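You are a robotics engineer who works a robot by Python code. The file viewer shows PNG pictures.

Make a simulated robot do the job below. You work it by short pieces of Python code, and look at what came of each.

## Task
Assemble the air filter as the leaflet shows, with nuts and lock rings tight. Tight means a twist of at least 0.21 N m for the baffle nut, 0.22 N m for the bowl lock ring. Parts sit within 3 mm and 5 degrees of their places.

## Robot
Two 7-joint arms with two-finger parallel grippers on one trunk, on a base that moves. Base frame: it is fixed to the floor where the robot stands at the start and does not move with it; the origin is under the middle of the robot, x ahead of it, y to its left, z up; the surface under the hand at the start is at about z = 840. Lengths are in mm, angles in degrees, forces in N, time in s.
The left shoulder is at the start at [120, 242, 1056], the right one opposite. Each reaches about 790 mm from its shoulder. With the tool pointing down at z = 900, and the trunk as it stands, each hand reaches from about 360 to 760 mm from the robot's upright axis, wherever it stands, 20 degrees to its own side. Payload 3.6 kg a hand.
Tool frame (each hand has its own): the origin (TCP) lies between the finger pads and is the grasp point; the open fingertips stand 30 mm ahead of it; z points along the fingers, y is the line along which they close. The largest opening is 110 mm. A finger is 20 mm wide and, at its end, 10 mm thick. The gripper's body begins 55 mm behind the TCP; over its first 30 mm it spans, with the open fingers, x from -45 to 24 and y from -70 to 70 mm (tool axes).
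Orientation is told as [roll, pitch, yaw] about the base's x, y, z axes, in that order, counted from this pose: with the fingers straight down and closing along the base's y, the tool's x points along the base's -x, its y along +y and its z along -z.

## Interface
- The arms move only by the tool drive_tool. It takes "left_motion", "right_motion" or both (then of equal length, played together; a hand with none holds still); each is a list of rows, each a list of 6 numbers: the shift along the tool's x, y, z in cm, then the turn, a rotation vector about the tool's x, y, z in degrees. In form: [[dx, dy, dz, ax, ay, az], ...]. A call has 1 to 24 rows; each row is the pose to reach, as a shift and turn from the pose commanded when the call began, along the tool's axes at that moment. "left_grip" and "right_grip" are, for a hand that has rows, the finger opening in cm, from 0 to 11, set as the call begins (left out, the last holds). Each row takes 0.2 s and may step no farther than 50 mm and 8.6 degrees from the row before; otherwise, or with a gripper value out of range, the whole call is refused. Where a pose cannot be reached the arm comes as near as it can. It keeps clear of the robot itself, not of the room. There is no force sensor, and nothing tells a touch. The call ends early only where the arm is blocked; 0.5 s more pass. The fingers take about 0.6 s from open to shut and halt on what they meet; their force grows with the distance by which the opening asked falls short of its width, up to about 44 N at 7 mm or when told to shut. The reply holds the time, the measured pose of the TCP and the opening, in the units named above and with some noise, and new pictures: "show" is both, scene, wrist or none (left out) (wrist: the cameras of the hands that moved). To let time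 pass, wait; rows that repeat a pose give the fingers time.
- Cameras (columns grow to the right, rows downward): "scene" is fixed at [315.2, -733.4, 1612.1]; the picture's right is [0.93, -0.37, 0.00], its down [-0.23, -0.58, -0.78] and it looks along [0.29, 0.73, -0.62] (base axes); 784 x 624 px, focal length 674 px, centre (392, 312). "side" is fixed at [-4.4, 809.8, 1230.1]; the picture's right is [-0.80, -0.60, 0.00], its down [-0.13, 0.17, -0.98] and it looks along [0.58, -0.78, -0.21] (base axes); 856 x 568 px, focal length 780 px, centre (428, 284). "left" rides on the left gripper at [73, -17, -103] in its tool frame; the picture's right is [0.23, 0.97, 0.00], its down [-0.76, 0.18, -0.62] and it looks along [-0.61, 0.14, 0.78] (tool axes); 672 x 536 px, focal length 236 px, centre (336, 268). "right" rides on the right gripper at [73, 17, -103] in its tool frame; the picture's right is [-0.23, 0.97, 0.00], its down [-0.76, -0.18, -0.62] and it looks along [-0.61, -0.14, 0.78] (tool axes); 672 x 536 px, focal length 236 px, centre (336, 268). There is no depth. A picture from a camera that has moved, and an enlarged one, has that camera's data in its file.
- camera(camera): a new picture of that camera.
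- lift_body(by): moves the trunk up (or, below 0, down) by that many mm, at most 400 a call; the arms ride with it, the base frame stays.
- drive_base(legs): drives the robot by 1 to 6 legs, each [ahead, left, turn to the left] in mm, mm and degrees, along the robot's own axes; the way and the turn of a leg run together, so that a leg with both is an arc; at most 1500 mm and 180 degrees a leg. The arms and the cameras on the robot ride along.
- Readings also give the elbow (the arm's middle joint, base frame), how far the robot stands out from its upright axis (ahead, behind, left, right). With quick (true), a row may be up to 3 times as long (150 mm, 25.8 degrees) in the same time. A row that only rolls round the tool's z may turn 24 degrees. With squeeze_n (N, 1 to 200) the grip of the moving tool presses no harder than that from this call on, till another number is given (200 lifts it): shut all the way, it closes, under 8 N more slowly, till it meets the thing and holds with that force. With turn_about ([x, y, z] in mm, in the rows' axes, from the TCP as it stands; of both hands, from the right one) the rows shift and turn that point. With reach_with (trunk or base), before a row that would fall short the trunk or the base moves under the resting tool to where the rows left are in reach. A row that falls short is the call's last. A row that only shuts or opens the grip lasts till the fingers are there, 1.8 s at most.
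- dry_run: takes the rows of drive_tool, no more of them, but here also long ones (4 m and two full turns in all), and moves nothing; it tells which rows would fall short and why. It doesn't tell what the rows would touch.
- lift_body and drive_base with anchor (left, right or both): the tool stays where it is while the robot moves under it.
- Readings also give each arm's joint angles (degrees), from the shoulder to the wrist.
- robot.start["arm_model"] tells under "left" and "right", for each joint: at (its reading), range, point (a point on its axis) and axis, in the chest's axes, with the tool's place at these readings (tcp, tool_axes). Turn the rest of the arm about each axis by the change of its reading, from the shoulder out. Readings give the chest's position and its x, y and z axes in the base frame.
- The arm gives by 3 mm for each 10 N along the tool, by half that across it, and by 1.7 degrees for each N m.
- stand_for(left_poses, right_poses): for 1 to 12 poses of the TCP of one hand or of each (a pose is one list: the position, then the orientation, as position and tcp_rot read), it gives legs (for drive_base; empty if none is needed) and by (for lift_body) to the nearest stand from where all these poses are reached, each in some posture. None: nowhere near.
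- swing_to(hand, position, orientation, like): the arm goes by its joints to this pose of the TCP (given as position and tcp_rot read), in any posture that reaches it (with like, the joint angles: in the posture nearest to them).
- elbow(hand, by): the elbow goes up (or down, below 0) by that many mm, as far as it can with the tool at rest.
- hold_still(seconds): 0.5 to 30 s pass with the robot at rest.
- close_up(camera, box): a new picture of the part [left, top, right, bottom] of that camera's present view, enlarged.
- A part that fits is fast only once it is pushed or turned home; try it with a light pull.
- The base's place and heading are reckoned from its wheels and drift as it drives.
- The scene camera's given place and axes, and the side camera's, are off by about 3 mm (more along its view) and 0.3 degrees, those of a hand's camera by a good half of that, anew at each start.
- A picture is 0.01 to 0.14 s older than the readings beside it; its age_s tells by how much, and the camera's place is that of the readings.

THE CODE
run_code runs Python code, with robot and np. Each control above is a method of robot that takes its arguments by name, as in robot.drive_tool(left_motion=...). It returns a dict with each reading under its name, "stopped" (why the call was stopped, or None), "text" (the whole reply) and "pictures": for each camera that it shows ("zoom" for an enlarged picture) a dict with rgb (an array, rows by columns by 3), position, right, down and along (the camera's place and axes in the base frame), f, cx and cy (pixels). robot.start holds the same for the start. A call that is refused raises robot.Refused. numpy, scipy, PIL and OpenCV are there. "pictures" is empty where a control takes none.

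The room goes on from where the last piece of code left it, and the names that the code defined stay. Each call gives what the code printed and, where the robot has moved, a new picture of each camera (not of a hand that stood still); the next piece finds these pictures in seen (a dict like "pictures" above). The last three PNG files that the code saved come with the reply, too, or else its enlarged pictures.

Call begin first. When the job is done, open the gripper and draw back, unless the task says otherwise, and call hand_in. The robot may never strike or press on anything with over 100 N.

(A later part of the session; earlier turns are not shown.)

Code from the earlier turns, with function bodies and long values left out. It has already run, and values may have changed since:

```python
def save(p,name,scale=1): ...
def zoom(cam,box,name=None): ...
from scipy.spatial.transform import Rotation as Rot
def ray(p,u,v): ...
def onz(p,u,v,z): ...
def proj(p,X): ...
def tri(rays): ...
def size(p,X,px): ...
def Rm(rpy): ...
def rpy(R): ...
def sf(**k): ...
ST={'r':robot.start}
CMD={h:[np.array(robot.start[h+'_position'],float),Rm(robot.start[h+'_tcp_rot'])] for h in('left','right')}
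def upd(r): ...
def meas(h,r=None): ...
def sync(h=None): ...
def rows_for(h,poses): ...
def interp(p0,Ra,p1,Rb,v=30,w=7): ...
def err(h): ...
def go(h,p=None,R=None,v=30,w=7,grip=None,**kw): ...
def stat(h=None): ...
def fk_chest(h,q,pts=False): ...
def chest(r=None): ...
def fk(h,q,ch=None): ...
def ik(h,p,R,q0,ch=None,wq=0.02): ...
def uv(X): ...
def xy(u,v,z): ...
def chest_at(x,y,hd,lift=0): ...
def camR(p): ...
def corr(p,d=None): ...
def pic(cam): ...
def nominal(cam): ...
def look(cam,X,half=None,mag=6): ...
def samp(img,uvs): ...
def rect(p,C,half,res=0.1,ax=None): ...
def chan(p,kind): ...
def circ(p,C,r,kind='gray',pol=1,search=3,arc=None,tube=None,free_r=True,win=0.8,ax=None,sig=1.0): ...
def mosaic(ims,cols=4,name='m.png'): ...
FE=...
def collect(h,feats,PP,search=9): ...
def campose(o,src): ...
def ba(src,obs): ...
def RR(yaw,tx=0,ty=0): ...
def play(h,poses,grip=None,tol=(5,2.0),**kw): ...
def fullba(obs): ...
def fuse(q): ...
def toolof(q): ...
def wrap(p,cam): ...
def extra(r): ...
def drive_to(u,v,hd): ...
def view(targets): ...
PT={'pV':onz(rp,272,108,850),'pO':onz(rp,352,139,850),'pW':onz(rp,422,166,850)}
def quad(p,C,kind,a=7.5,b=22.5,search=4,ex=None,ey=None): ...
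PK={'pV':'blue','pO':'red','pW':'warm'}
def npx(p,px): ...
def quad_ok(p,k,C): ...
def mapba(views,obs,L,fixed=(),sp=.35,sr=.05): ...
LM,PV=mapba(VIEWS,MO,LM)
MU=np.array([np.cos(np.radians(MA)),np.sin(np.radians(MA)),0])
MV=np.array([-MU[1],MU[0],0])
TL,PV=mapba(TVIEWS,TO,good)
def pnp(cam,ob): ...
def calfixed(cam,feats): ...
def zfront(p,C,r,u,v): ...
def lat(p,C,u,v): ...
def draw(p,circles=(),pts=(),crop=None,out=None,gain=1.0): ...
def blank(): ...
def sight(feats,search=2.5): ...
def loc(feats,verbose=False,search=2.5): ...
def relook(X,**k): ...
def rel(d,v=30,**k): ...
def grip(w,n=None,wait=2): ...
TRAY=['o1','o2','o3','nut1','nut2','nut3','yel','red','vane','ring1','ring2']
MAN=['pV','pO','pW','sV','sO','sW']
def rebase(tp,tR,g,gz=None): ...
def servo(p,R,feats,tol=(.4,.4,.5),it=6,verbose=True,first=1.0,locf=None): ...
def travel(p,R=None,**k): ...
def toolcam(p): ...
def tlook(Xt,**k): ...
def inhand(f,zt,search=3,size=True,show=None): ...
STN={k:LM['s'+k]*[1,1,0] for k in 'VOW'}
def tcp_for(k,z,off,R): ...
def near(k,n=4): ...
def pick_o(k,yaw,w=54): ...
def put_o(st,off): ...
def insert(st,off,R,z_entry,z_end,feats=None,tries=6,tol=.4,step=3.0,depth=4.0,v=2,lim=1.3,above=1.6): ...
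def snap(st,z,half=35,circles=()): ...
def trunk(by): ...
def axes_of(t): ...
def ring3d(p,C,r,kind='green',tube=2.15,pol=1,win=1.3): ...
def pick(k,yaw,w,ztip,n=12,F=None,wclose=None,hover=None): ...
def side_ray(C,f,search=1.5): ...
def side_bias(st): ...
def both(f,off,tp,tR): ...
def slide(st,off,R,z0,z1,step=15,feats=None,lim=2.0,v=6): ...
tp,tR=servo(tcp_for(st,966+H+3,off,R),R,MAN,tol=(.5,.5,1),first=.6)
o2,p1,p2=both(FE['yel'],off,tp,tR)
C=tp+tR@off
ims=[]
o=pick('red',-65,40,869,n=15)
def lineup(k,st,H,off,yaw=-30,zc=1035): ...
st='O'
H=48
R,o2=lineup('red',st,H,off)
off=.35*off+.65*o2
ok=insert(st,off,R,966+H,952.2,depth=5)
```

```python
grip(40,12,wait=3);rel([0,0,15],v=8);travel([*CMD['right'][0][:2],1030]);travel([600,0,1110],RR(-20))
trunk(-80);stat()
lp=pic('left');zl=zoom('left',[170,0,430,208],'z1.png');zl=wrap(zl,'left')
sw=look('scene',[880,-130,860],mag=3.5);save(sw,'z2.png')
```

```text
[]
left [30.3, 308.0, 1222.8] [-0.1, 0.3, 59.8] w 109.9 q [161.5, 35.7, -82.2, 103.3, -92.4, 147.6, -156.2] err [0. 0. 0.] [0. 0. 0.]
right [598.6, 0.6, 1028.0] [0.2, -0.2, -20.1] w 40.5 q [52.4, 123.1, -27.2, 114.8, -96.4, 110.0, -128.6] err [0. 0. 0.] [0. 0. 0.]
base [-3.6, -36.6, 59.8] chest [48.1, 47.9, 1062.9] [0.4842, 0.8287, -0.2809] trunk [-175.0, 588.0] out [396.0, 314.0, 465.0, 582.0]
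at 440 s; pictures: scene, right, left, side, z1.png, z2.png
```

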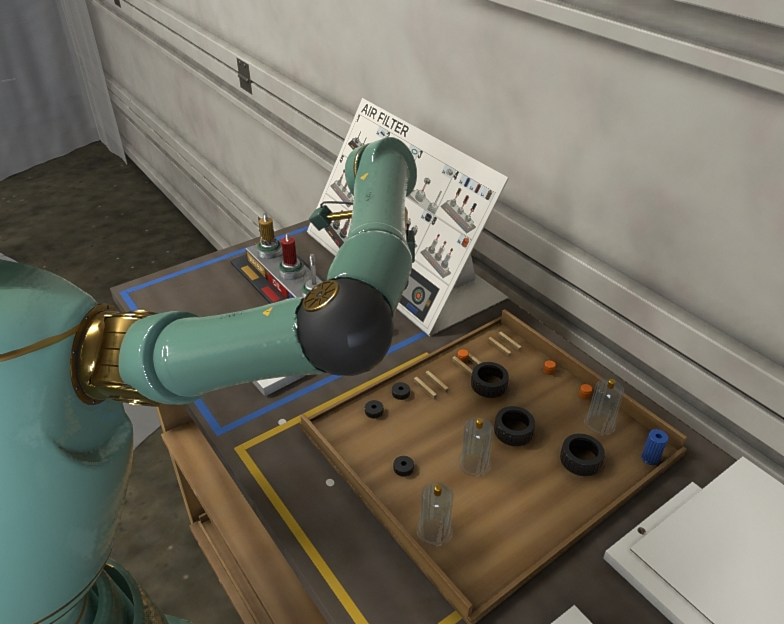

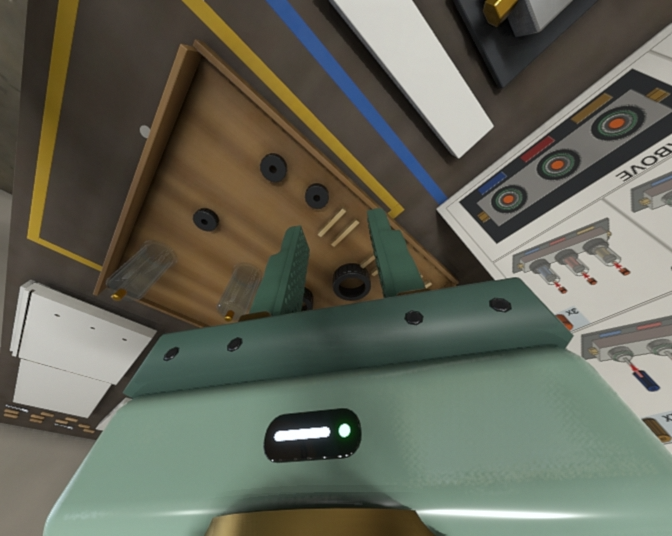

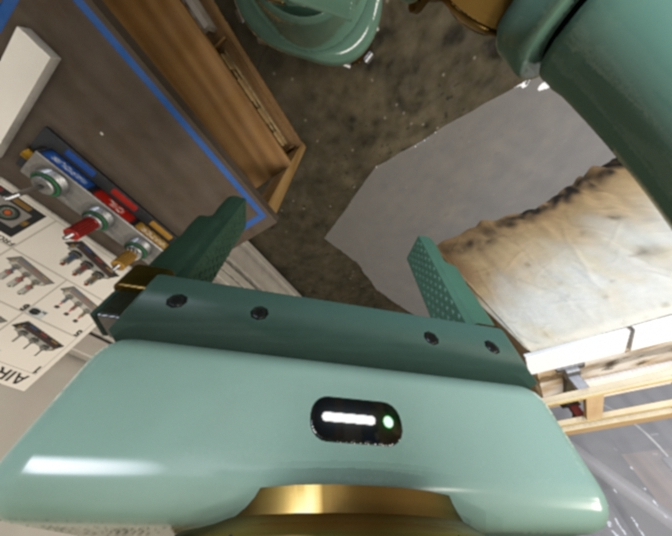

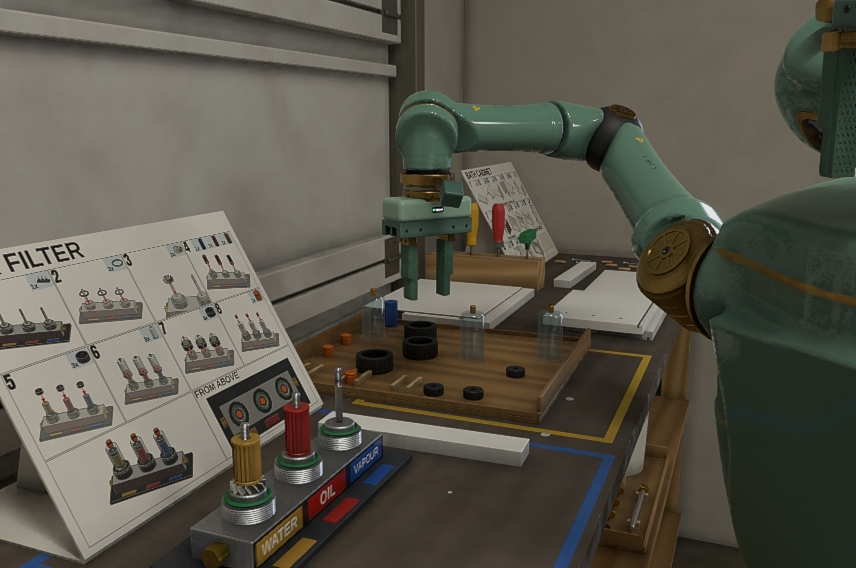

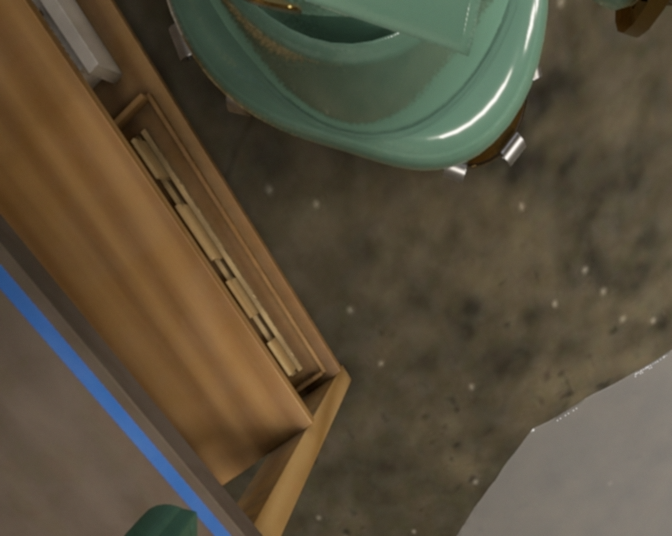

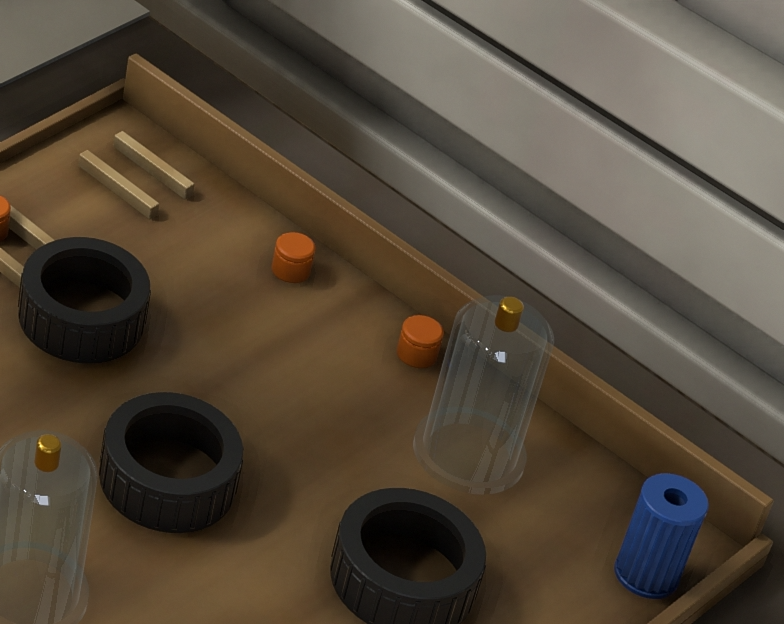

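```python
print('wheel',uv(onz(zl,170,30,60)),uv(onz(zl,183,57,60)),uv(onz(zl,228,108,40)),'rim',uv(onz(zl,200,70,150)),'shelf',[uv(onz(zl,*q,z))[0] for q in[(130,0),(340,368)] for z in(150,250)])
print('back wall foot',uv(onz(sw,125,101,848)),uv(onz(sw,620,456,848)),'top',zfront(sw,onz(sw,125,101,848),0,129,60))
for k in('blue','ring3'):
    X=TL[k].copy();X[2]=896 if k=='blue' else 872.9
    p=look('scene',X);o=circ(p,X,search=3,**FE[k]);print(k,o['C'],o['r'],o['n'],uv(o['C']));TL[k]=o['C']
ims=[]
for k in('cap1','cap2','cap3'):
    X=TL[k].copy();X[2]=864.2;p=look('scene',X);o=circ(p,X,8.3,kind='r',pol=0,search=1.5,win=.5);print(k,o['C'],o['r'],o['n'],uv(o['C']));ims.append(draw(p,[(o['C'],o['r'])],crop=(X,16),out=250))
mosaic(ims)
```

```text
wheel [ 276.54 -135.5    60.  ] [ 280.04 -106.23   60.  ] [263.52 -36.17  40.  ] rim [253.56 -61.49 150.  ] shelf [np.float64(286.5240540432777), np.float64(267.5054177429808), np.float64(302.8235173141982), np.float64(282.4208729243266)]
back wall foot [ 840.35 -140.72  848.  ] [ 850.15 -442.15  848.  ] top 874.5614981033376
blue [ 897.96 -288.57  896.  ] 4.506922919486095 1.0 [ 805.78 -490.22  896.  ]
ring3 [ 803.02 -254.12  872.9 ] 20.586945462415628 0.9666666666666667 [ 721.51 -434.56  872.9 ]
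cap1 [741.24  -3.06 864.2 ] 8.83577262583884 0.7888888888888889 [ 720.04 -176.01  864.2 ]
cap2 [860.47 -79.56 864.2 ] 8.794614380712046 0.8222222222222222 [ 818.12 -278.23  864.2 ]
cap3 [ 883.48 -147.85  864.2 ] 8.891448396812805 0.8555555555555555 [ 824.55 -350.01  864.2 ]
at 440 s; pictures: m.png
```

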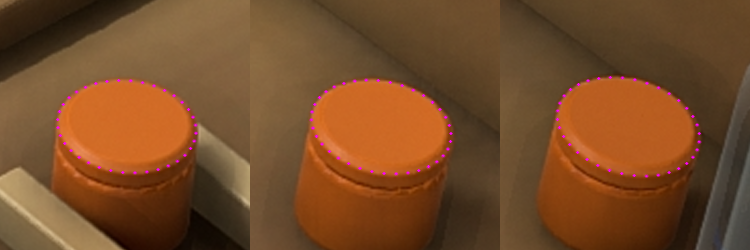

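```python
TL['cap1']=np.array([741.2,-2.9,864.3]);TL['cap2']=np.array([860.2,-79.3,864.3]);TL['cap3']=np.array([883.4,-147.7,864.3])
print(uv(np.r_[ST['r']['robot x, y, heading'][:2],0]))
drive_to(-13,-275,59.8)
def reframe(feats,search=8):
    """after a drive: find how the odometry frame has slipped against my map; returns (dx,dy,dyaw about the hand)"""
    upd(robot.hold_still(seconds=.5));ob,p=sight(feats,search);C=[onz(p,*(nn*p['f']+[p['cx'],p['cy']]),X[2]) for k,X,nn in ob]
    for (k,X,_),c in zip(ob,C): print(k,c-X)
    return np.array([X for k,X,_ in ob]),np.array(C)
TRAY+=['ring3','blue']
travel([720,-200,1020],RR(-20));A_,B_=reframe(TRAY);stat();blank()
```

```text
[-12.04 -34.75   0.  ]
[]
left [78.8, 72.9, 1224.9] [-0.1, 0.3, 59.9] w 109.9 q [161.6, 35.7, -82.3, 103.3, -92.4, 147.7, -156.3] err [0. 0. 0.] [0. 0. 0.]
right [649.5, -234.2, 1028.4] [0.2, -0.2, -19.9] w 40.5 q [52.4, 123.1, -27.1, 114.8, -96.4, 110.0, -128.7] err [0. 0. 0.] [0. 0. 0.]
base [47.4, -279.1, 59.6] chest [98.5, -186.7, 1062.4] [0.483, 0.8294, -0.2808] trunk [-176.0, 587.0] out [397.0, 290.0, 466.0, 582.0]
ring1 [-1.37  0.43  0.  ]
ring2 [-1.49  0.36  0.  ]
ring3 [-1.51  0.32  0.  ]
left [78.7, 72.8, 1224.9] [-0.1, 0.3, 59.9] w 109.9 q [161.6, 35.7, -82.3, 103.3, -92.4, 147.7, -156.3] err [-0.1 -0.1  0. ] [0. 0. 0.]
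right [719.4, -199.1, 1020.0] [-0.1, 0.1, -20.0] w 40.5 q [30.3, 117.1, -11.9, 97.2, -98.9, 109.6, -134.6] err [-0.9   0.9   0.84] [ 0.01 -0.03 -0.  ]
base [47.4, -279.1, 59.6] chest [98.4, -186.7, 1062.4] [0.483, 0.8294, -0.2807] trunk [-176.0, 587.0] out [463.0, 290.0, 466.0, 607.0]
at 445 s; pictures: scene, right, left, side, m.png
```

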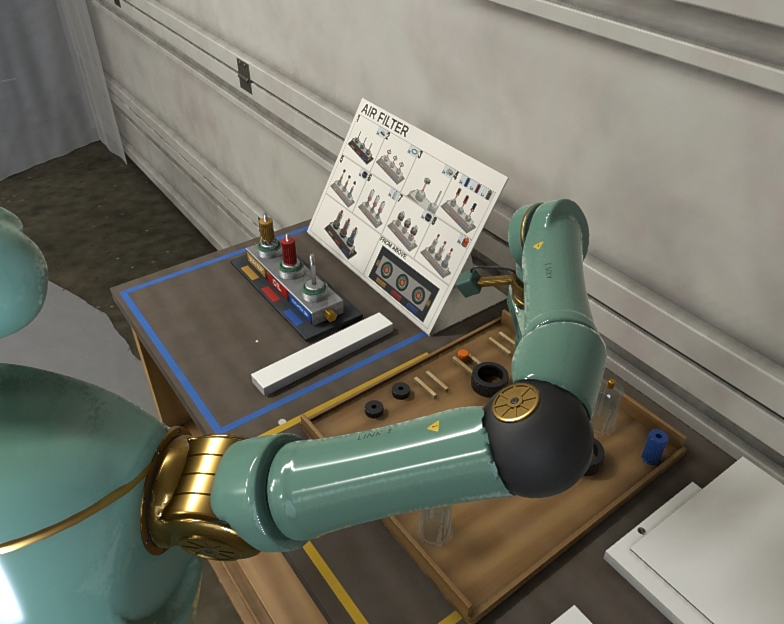

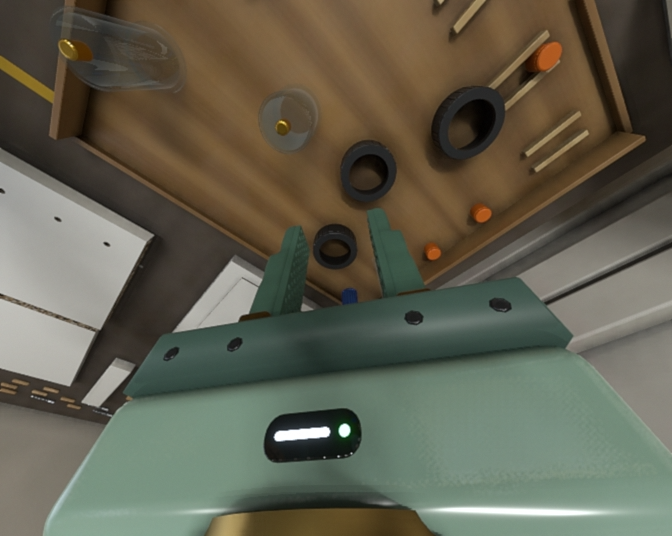

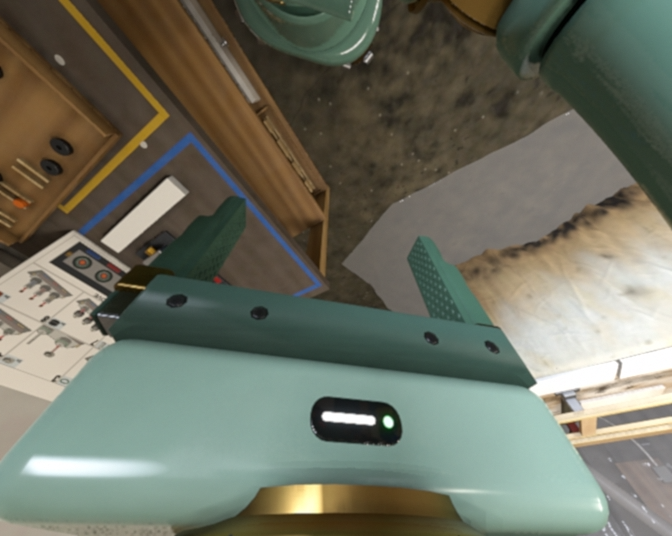

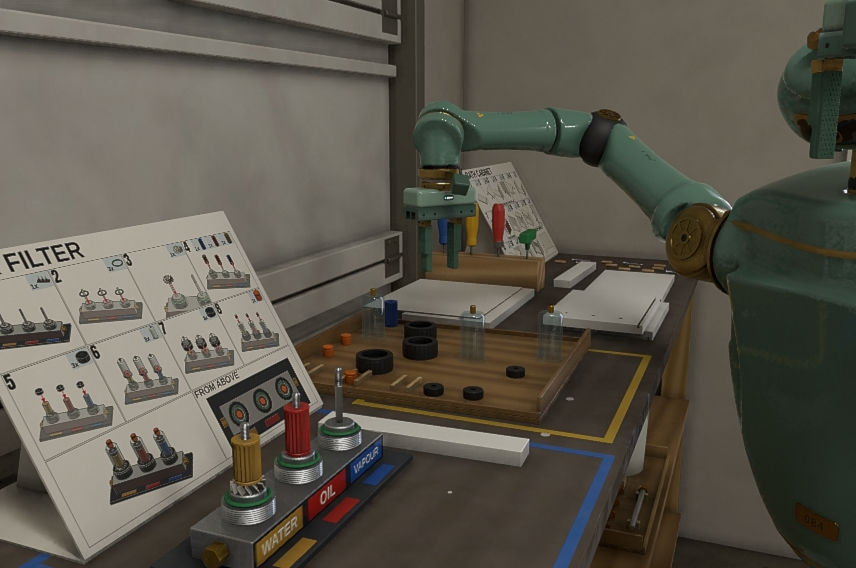

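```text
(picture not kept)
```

```python
ODO={'t':np.zeros(3),'R':np.eye(3)}
def meas(h,r=None):
    r=r or ST['r'];return ODO['R']@np.array(r[h+'_position'],float)+ODO['t'],ODO['R']@Rm(r[h+'_tcp_rot'])
def _wrap0(p,cam):
    q=dict(p);q['cam']=cam;q['p0']=np.array(p['position'],float);q['R0']=camR(p)
    if cam in('left','right'): q['tool']=meas(cam);q['p0']=ODO['R']@q['p0']+ODO['t'];q['R0']=ODO['R']@q['R0']
    return corr(q)
def shift_odo(A_,B_,rot=False):
    Rr=np.eye(3)
    if rot:
        a,b=A_-A_.mean(0),B_-B_.mean(0);ang=np.arctan2((b[:,0]*a[:,1]-b[:,1]*a[:,0]).sum(),(a[:,:2]*b[:,:2]).sum());Rr=Rot.from_euler('z',ang).as_matrix();print('yaw slip',np.degrees(ang))
    t=A_.mean(0)-Rr@B_.mean(0);t[2]=0
    ODO['t']=Rr@ODO['t']+t;ODO['R']=Rr@ODO['R']
    for h in CMD: CMD[h]=[Rr@CMD[h][0]+t,Rr@CMD[h][1]]
shift_odo(A_,B_)
ZT=1010
def pick(k,yaw,w,ztip,n=12,F=None,wclose=None,hover=None,zt_=None):
    X=TL[k];R=RR(yaw);F=F or ([k] if k in TRAY else [])+near(k);zt=ztip+30;hover=hover or X[2]+30+12;zz=zt_ or ZT
    travel([X[0],X[1],zz],R,grip=w);travel([X[0],X[1],min(zz,max(hover,zt+8)+10)])
    servo([X[0],X[1],max(hover,zt+8)],R,F,tol=(1,1,2),it=3)
    go('right',[X[0],X[1],zt+2.5],R,v=12)
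    tp,tR=servo([X[0],X[1],zt],R,F,tol=(.55,.55,.6),first=.6)
    w=grip(wclose or 0,n,wait=6);tp,tR=loc([j for j in F if j!=k]);print('w',w,'part in tool',tR.T@(X-tp))
    if k in TRAY: TRAY.remove(k)
    rel([0,0,12],v=4);rel([0,0,40],v=15);travel([X[0],X[1],zz])
    return tR.T@(X-tp)
def setdown(k,XY,yaw,o,w,zz=None):
    zz=zz or CMD['right'][0][2];R=RR(yaw);X=np.array([XY[0],XY[1],TL[k][2]]);TL[k]=X;F=near(k);T=X-R@o
    travel([T[0],T[1],zz],R);travel(T+[0,0,20],v=20)
    servo(T+[0,0,4],R,F,tol=(1,1,.8),it=3);go('right',T+[0,0,-.3],R,v=1.5)
    tp,tR=loc(F);print('set',tp-T);TL[k]=(tp+tR@o)*[1,1,0]+[0,0,X[2]]
    grip(w,wait=3);rel([0,0,15],v=6);travel([T[0],T[1],zz])
TL['bowlC'][2]=TL['bowlA'][2]=937.6
r=robot.dry_run(right_motion=rows_for('right',[(np.array([869,-206,1030.]),RR(-15)),(np.array([869,-206,925.]),RR(-15)),(np.array([898,-288,1000.]),RR(-20)),(np.array([883,-148,1000.]),RR(0))]));print(r['text'])
o=pick('bowlC',-15,56,895,n=15,zt_=1000);stat('right')
ims=[draw(look('side',meas('right')[0]-[0,0,30]),crop=(meas('right')[0]-[0,0,30],60),out=350),draw(tlook([0,0,0],half=35),crop=([0,0,0],35),out=350)];mosaic(ims)
```

```text
right hand would fall short: row 1, 3, 4 (row 1: joint 7 at its end (1 is at the shoulder); short by 7.0 mm and 0.0 degrees; another posture of the arm reaches the last pose; with reach_with the robot looks for a place from which the rows are in reach)
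 servo 2 [-0.28 -0.01  0.28] [-0.07 -0.02  0.13] n 1
 servo 1 [ 0.2   0.22 -0.25] [-0.1   0.03  0.14] n 1
w 39.6 part in tool [ -0.18   0.08 -12.39]
right [867.4, -205.6, 999.1] [0.0, 0.2, -14.8] w 39.6 q [-17.5, 121.5, 9.2, 47.3, -86.4, 107.5, -171.0] err [-0.3  -0.   -0.36] [-0.    0.08  0.11]
at 460 s; pictures: scene, right, side, m.png
```

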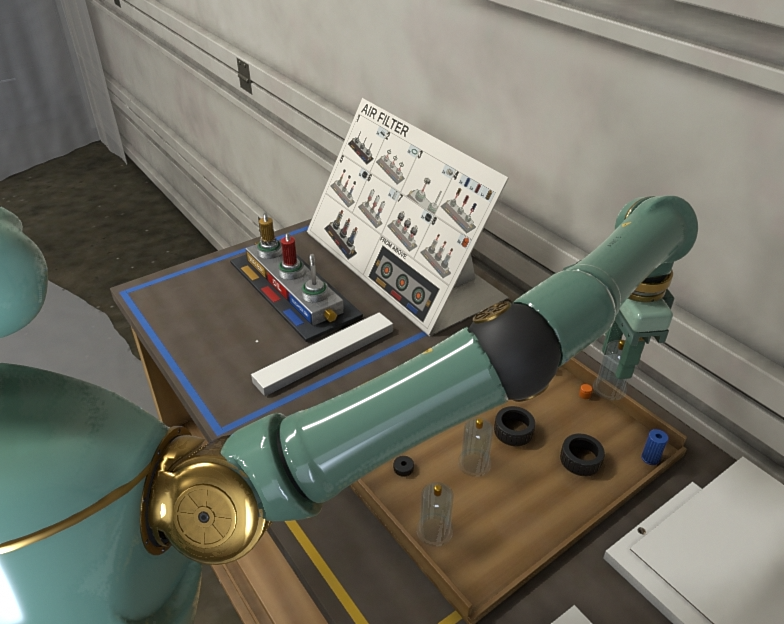

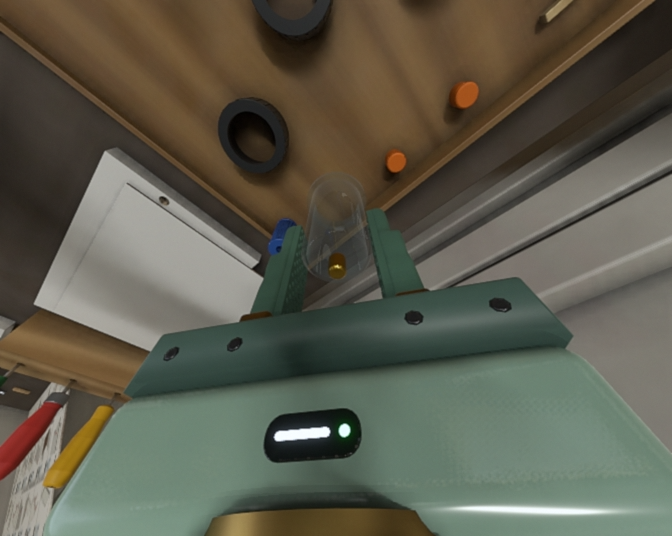

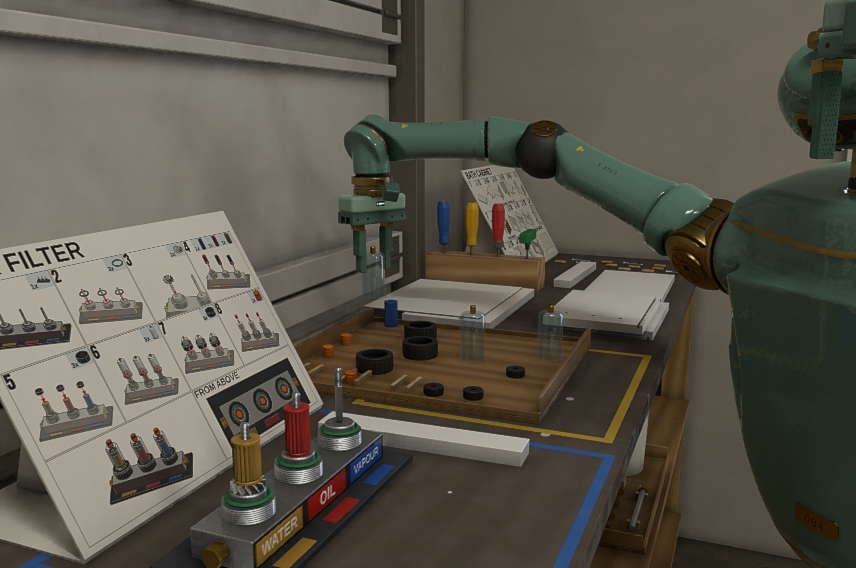

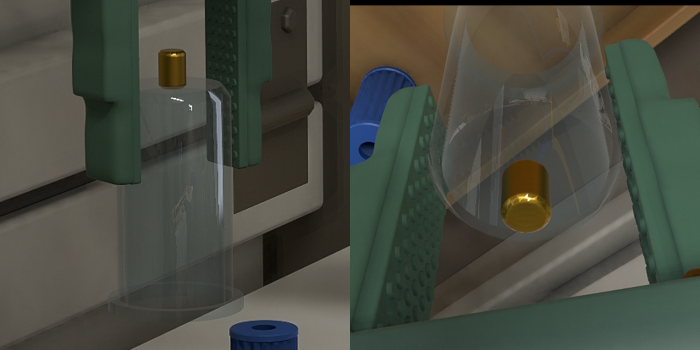

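```python
go('right',None,RR(-45));setdown('bowlC',[690,-322],-45,o,56);print(TL['bowlC'])
for k in('cap1','cap2','cap3'): FE[k]=dict(r=8.8,kind='r',pol=0,win=.5)
X=TL['cap3'];travel([800,-170,990],RR(-25),grip=28)
r=upd(robot.elbow(hand='right',by=-70));print(extra(r));stat('right')
travel([X[0],X[1],960],RR(-20));stat('right')
R=RR(-8);r=robot.dry_run(right_motion=rows_for('right',[(np.array([X[0],X[1],930]),R),(np.array([X[0],X[1],880]),R)]));print(r['text'])
assert 'short' not in r['text']
travel([X[0],X[1],925],R);tp,tR=servo([X[0],X[1],915],R,near('cap3'),tol=(.7,.7,1));stat('right')
l=relook(X,half=35);o=circ(l,X,search=2,**FE['cap3']);print(o['C']-X,o['r'],o['n'])
cor=[np.array([X[0],X[1],852])+tR@np.array([sx*10,sy*ww,0]) for sy in(-1,1) for sx in(-1,1) for ww in (14,24)];print([uv(c)[0].round(1) for c in cor])
mosaic([draw(l,[(o['C'],o['r'])],cor)])
```

```text
servo 3 [0.17 0.69 0.5 ] [-0.33 -0.18 -0.06] n 1
set [-0.4   0.93  0.57]
[ 689.58 -320.99  937.6 ]
[]
right [799.4, -169.1, 989.5] [0.0, 0.2, -25.1] w 29.2 q [-24.4, 102.8, 51.2, 74.6, -128.4, 127.6, -146.0] err [ 0.46 -0.21 -0.62] [ 0.16  0.21 -0.04]
right [882.3, -148.8, 959.1] [0.2, 0.2, -20.2] w 32.3 q [-46.5, 120.6, 53.5, 34.8, -109.7, 114.9, -166.3] err [ 0.14 -0.59 -0.36] [ 0.1   0.05 -0.08]
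every row is in reach
 servo 3 [ 0.5  -0.09  0.37] [ 0.1   0.28 -0.16] n 1
right [880.8, -147.4, 914.7] [-0.1, -0.3, -7.9] w 27.9 q [-48.8, 120.5, 41.7, 38.8, -93.4, 101.4, -171.2] err [-0.85 -0.12 -0.08] [-0.08 -0.12  0.  ]
[0.17 0.16 0.  ] 8.924138635084454 0.8666666666666667
[np.float64(828.7), np.float64(825.1), np.float64(810.1), np.float64(806.5), np.float64(838.9), np.float64(842.6), np.float64(820.3), np.float64(823.9)]
at 485 s; pictures: scene, right, side, m.png
```

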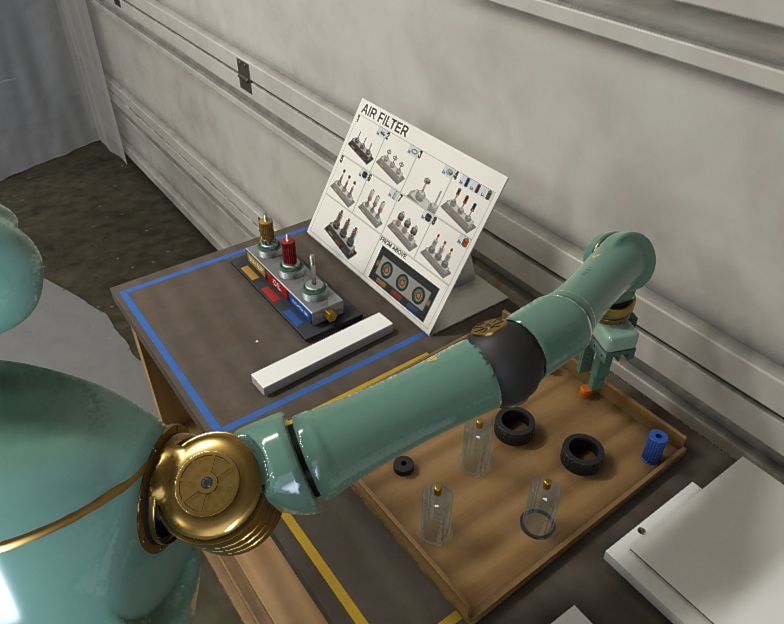

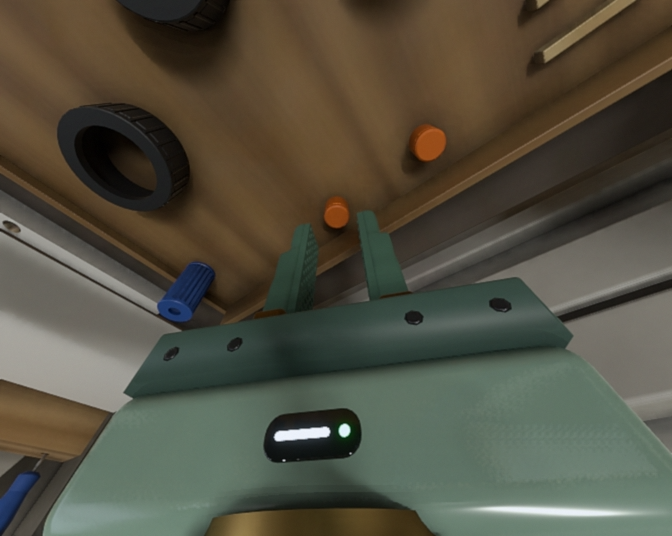

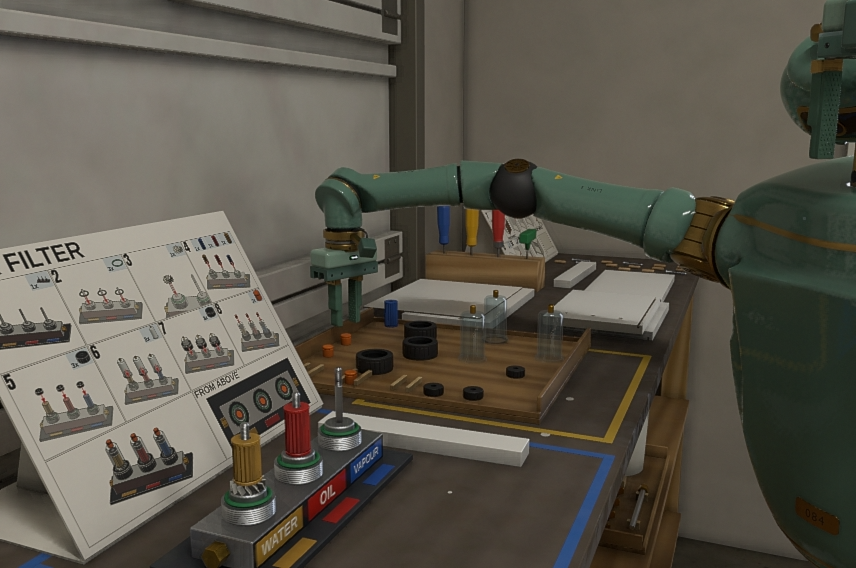

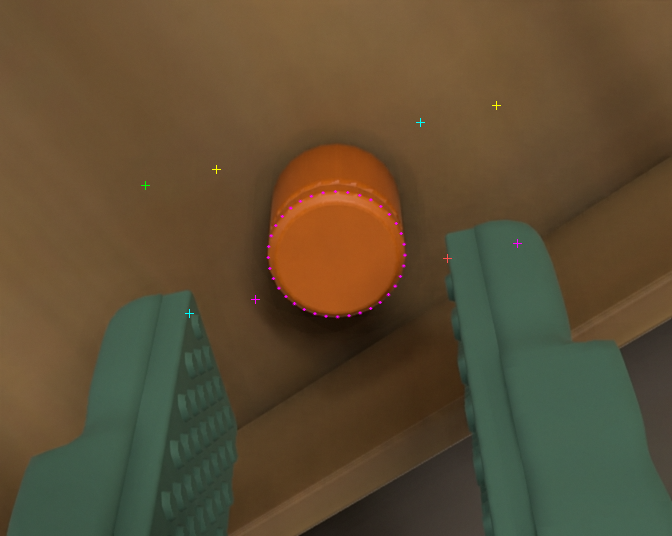

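```python
TRAY+=['cap1','cap2','cap3']
def pick_here(k,R,ztip,n,F,zz):
    X=TL[k];zt=ztip+30
    go('right',[X[0],X[1],zt+2.5],R,v=10)
    tp,tR=servo([X[0],X[1],zt],R,F,tol=(.55,.55,.6),first=.6)
    w=grip(0,n,wait=6);tp,tR=loc([j for j in F if j!=k]);print('w',w,'part in tool',tR.T@(X-tp))
    if k in TRAY: TRAY.remove(k)
    rel([0,0,12],v=4);rel([0,0,30],v=15)
    return tR.T@(X-tp)
o=pick_here('cap3',R,852,10,['cap3','cap2','ring3','blue'],990)
go('right',[850,-140,960],RR(-25));travel([780,-120,995],RR(-35))
setdown('cap3',[548,-118],-35,o,32);TRAY.append('cap3');print(TL['cap3'])
X=TL['cap2'];travel([780,-110,990],RR(-25),grip=28);travel([X[0],X[1],950],RR(-20));R=RR(-8);travel([X[0],X[1],925],R)
F=['cap2','ring1','ring2','cap1'];servo([X[0],X[1],912],R,F,tol=(.8,.8,1))
o=pick_here('cap2',R,852,10,F,990)
go('right',[830,-85,960],RR(-25));travel([760,-100,995],RR(-35))
setdown('cap2',[612,-108],-35,o,32);TRAY.append('cap2');print(TL['cap2']);stat('right')
travel([760,-230,1000],RR(-30))
mosaic([draw(look('side',TL[k]-[0,0,dz]),crop=(TL[k]-[0,0,dz],hf),out=300) for k,dz,hf in(('bowlC',45,55),('cap2',8,25),('cap3',8,25))])
```

```text
servo 2 [ 0.5  -0.15  0.  ] [-0.14 -0.24 -0.27] n 3
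w 17.7 part in tool [-1.06 -0.41 18.3 ]
 servo 3 [-0.15 -0.46  0.59] [ 0.03 -0.    0.2 ] n 2
set [-0.43 -0.11 -0.32]
[ 547.57 -118.17  864.3 ]
 servo 1 [0.01 0.74 0.68] [ 0.08 -0.01  0.15] n 2
 servo 1 [ 0.28 -0.27 -0.54] [-0.22  0.14  0.22] n 1
w 17.3 part in tool [-0.29  0.01 18.18]
 servo 1 [ 0.05 -0.24 -0.2 ] [ 0.07  0.28 -0.07] n 4
set [-0.38  0.26  0.39]
[ 611.57 -107.72  864.3 ]
right [611.1, -109.4, 995.8] [0.0, 0.3, -35.1] w 32.1 q [-7.2, 104.4, 36.8, 115.5, -111.8, 118.0, -91.3] err [ 0.32 -0.77  0.06] [ 0.07  0.1  -0.04]
at 535 s; pictures: scene, right, side, m.png
```

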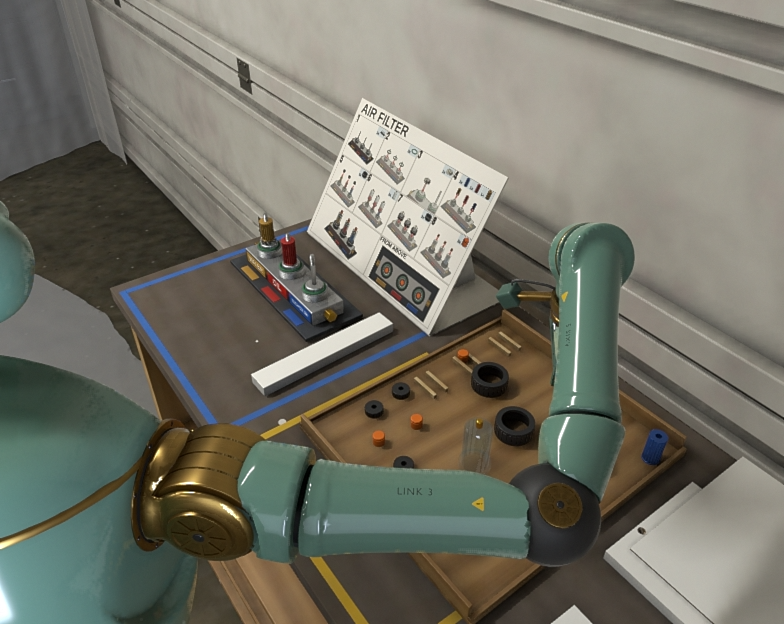

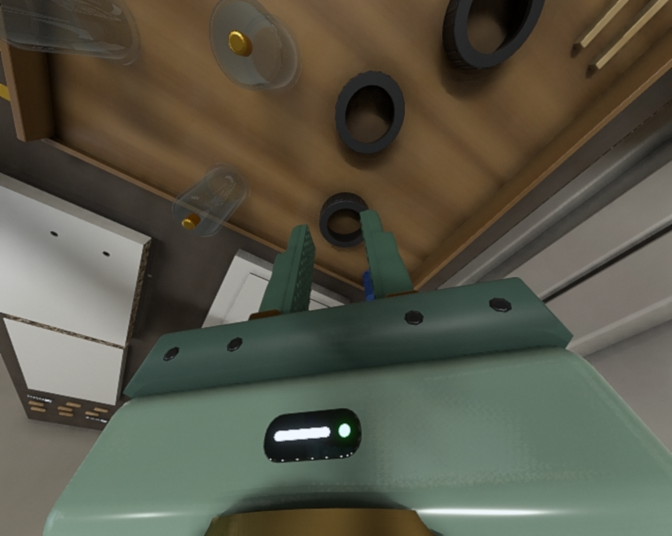

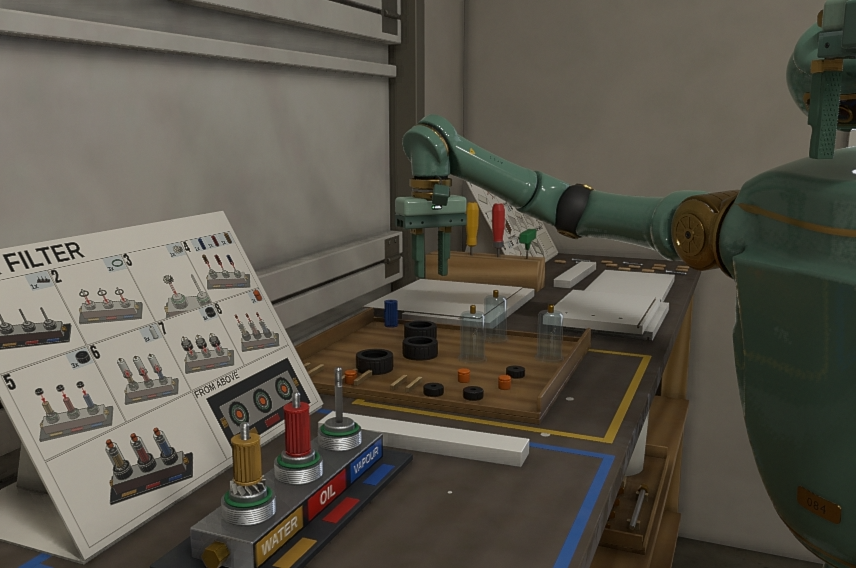

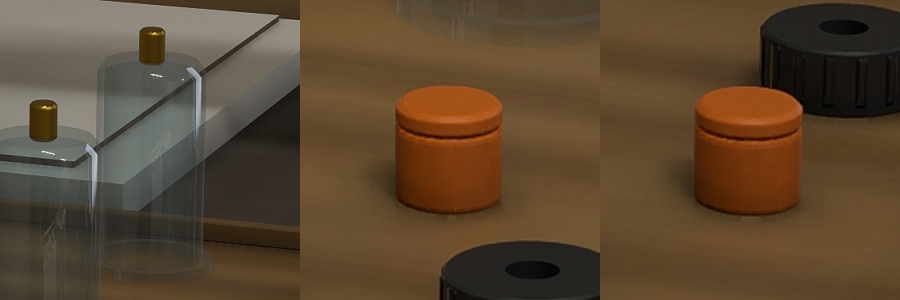

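```python
def elbow_up(zmin=1130):
    z=ST['r']['right_elbow'][2]
    if z<zmin:
        c=CMD['right'];r=upd(robot.elbow(hand='right',by=float(zmin+20-z)));print('elbow',z,'->',r['right_elbow'][2],extra(r));rebase(*meas('right'),.6)
elbow_up(1170)
travel([860,-270,980],RR(-40),grip=40)
ims=[];o=pick('blue',-40,40,869,n=15,zt_=975,F=['blue','ring3','ring2']);off=inhand(FE['blue'],o[2],size=False,show=ims);stat('right');print(ST['r']['right_elbow'])
travel([780,-240,1040],RR(-40));travel([650,-230,1050],RR(-30));mosaic(ims)
```

```text
elbow 1070.3 -> 1070.3 ['right hand out of reach, approached as far as the arm can: row 1']
 servo 2 [-0.9  -0.16 -0.09] [ 0.1  -0.16 -0.2 ] n 1
 servo 1 [0.07 0.31 0.46] [ 0.   -0.1   0.02] n 1
w 24.6 part in tool [ 0.59 -0.58  3.35]
 inhand [-0.   -0.09  3.35] r 4.57 n 0.68 by size [1.17 0.17 1.65]
right [895.5, -285.9, 976.2] [-0.2, 0.1, -40.0] w 24.6 q [-29.6, 111.6, 26.7, 34.5, -101.6, 112.1, -159.1] err [-0.4   0.92  0.48] [-0.04  0.06  0.  ]
[615.8, -346.9, 1146.0]
at 554 s; pictures: scene, right, side, m.png
```

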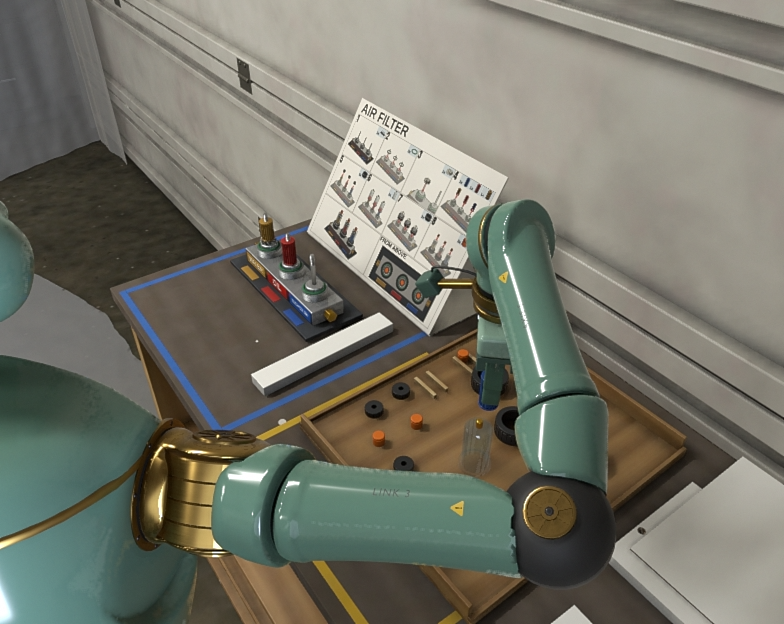

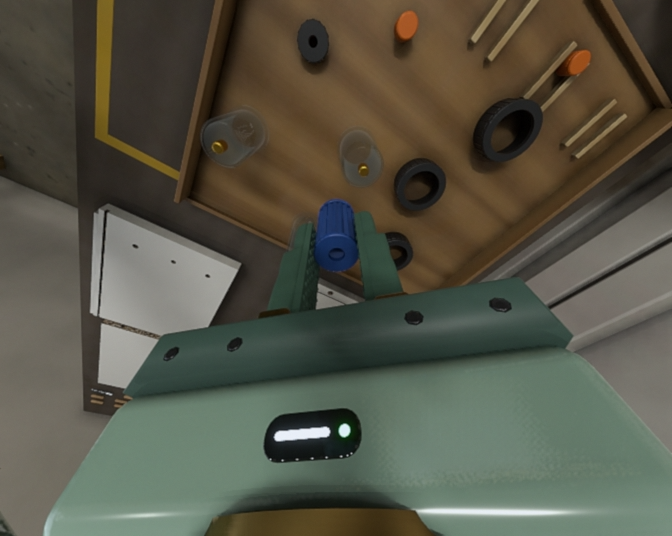

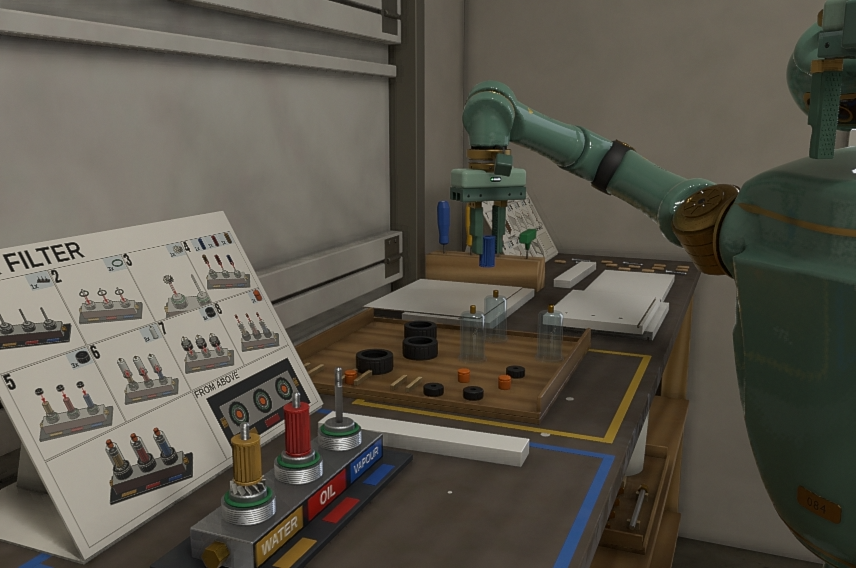

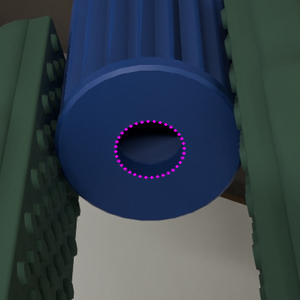

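```python
drive_to(-14,-32,59.8)
travel([560,100,1050],RR(-20));travel(STN['V']+[0,0,1045],RR(-10))
def reframe(feats,search=8):
    upd(robot.hold_still(seconds=.5));A=[];B=[]
    for k in feats:
        p=look('right',PT[k],half=36);cs,q=quad(p,PT[k],PK[k],b=25,search=6,ex=MU,ey=MV);cw=np.array([onz(p,*c,850.8) for c in cs]);print(k,q,cw.mean(0)-PT[k])
        if q>.7: A+=[LM[k+str(i)] for i in range(4)];B+=list(cw)
    return np.array(A),np.array(B)
A_,B_=reframe(['pV','pO','pW']);shift_odo(A_,B_,rot=True);loc(MAN,True);stat();print(ST['r']['right_elbow']);blank()
```

```text
[]
left [25.0, 315.7, 1223.8] [0.0, 0.3, 59.9] w 109.9 q [156.7, 36.8, -81.3, 106.8, -91.6, 143.5, -152.1] err [0. 0. 0.] [0. 0. 0.]
right [594.3, 13.3, 1049.5] [0.1, 0.1, -29.6] w 24.6 q [64.9, 106.4, -27.4, 113.0, -121.5, 136.3, -126.4] err [0. 0. 0.] [0. 0. 0.]
base [-8.9, -30.5, 59.5] chest [38.5, 50.4, 1083.2] [0.4871, 0.8348, -0.2565] trunk [-196.0, 567.0] out [398.0, 314.0, 470.0, 611.0]
pV 1.0 [-2.79  0.38  0.  ]
pO 1.0 [-3.09  0.52  0.  ]
pW 0.0 [-2.6   2.52  0.  ]
yaw slip -0.16582702429123222
 loc [-0.43  0.88 -0.07 -0.02  0.07  0.04] {'pV0': 0.05, 'pO0': 0.05, 'sV': 0.04, 'sO': 0.03}
left [25.0, 315.9, 1223.8] [-0.1, 0.3, 59.9] w 109.9 q [156.7, 36.8, -81.3, 106.7, -91.6, 143.6, -152.2] err [0.  0.2 0. ] [-0.05 -0.09  0.  ]
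right [555.6, 222.2, 1045.6] [0.1, -0.2, -10.1] w 24.6 q [-17.7, 126.6, 40.5, 98.6, -93.6, 105.7, -113.3] err [0.97 0.21 0.  ] [-0.02 -0.32 -0.04]
base [-8.9, -30.4, 59.5] chest [38.6, 50.7, 1082.8] [0.487, 0.8347, -0.2571] trunk [-196.0, 567.0] out [563.0, 314.0, 470.0, 559.0]
[527.5, -62.4, 1233.2]
at 562 s; pictures: scene, right, left, side, m.png
```

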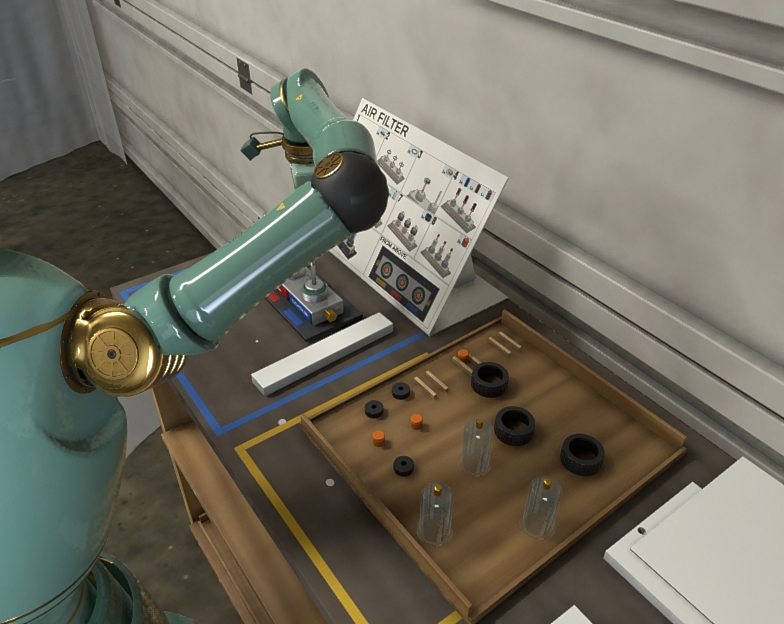

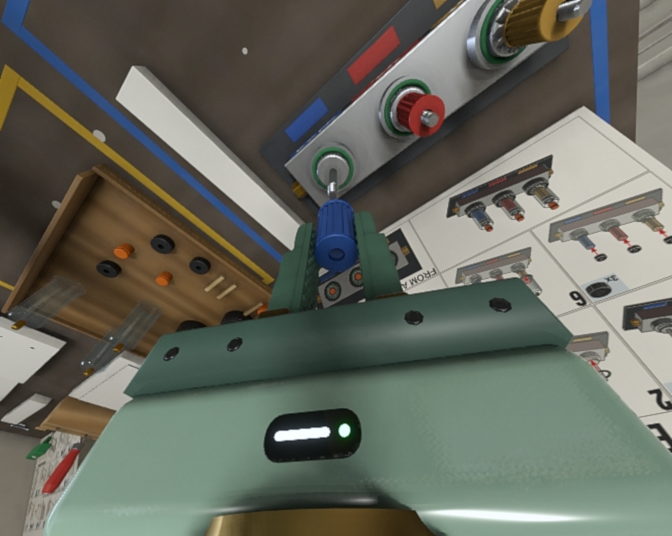

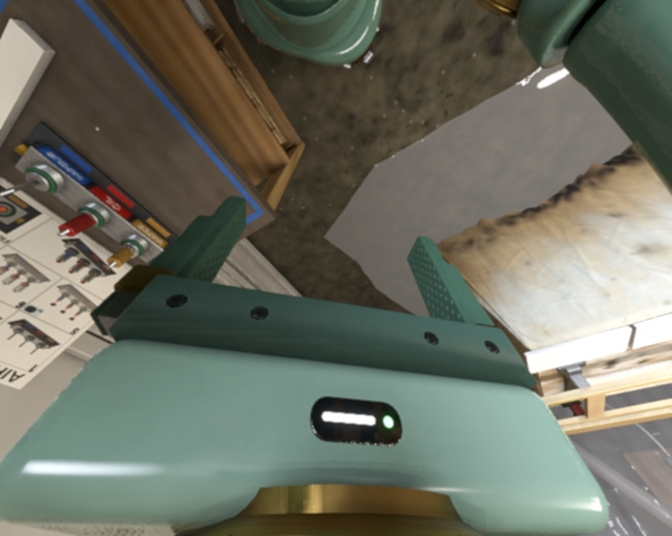

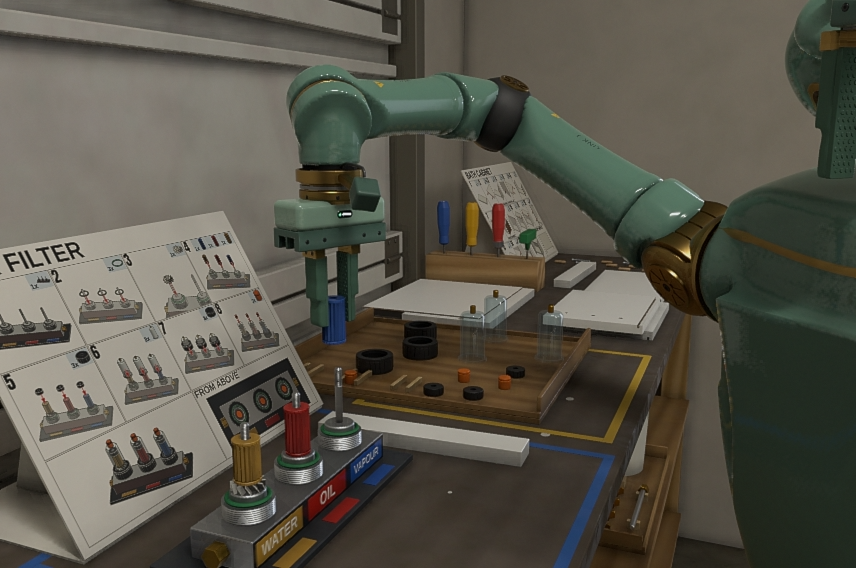

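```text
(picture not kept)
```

```python
st='V';H=48;R=RR(-30);ims=[]
travel(STN[st]+[0,0,1040],R)
servo(tcp_for(st,966+H+12,off,R),R,MAN,tol=(1,1,1.5))
tp,tR=servo(tcp_for(st,966+H+3,off,R),R,MAN,tol=(.6,.6,1),first=.6);loc(MAN,True)
o2,p1,p2=both(FE['blue'],off,tp,tR);C=tp+tR@off
ims.append(draw(look('side',C-[0,0,H/2]),[(C,4.5),(LM['s'+st],3)],crop=(C-[0,0,H/2+3],H/2+15),out=350))
assert np.linalg.norm(o2-off)<1.5
off=.35*off+.65*o2
ok=insert(st,off,R,966+H,952.2,depth=5);print(ok);inhand(FE['blue'],off[2])
if ok:
    print(slide(st,off,R,966+H-5,952.5));inhand(FE['blue'],off[2])
snap(st,930,half=40);mosaic(ims)
```

```text
servo 2 [ 0.1  -0.12 -0.11] [ 0.28  0.15 -0.04] n 9
 servo 2 [-0.51  0.14 -0.07] [ 0.02 -0.05 -0.02] n 9
 loc [-0.57  1.02  0.01  0.04  0.04  0.11] {'pV0': 0.04, 'pO0': 0.05, 'sO': 0.02}
 both [ 0.45 -0.06  2.7 ] [0.07 0.07] n 1.0 0.8666666666666667
 servo 3 [-0.04 -0.2   0.62] [-0.04 -0.05 -0.02] n 8
  z 1012.6 [1.21 0.42 0.87]
  z 1009.6 [ 0.78 -0.23  0.96]
  z 1009.0 [ 0.68 -0.45  0.44]
True
 inhand [ 0.22 -0.04  2.93] r 4.56 n 1.00 by size [1.15 0.17 1.59]
  z 994.0 [ 0.64 -0.07  0.16]
  z 979.0 [ 0.45 -0.51  0.51]
  z 964.0 [0.62 0.04 0.11]
  z 952.5 [0.64 0.27 0.56]
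True
 inhand [-0.62  5.6   2.93] r 6.01 n 0.18 by size [ 18.09   8.31 -23.81]
at 581 s; pictures: scene, right, side, m.png
```

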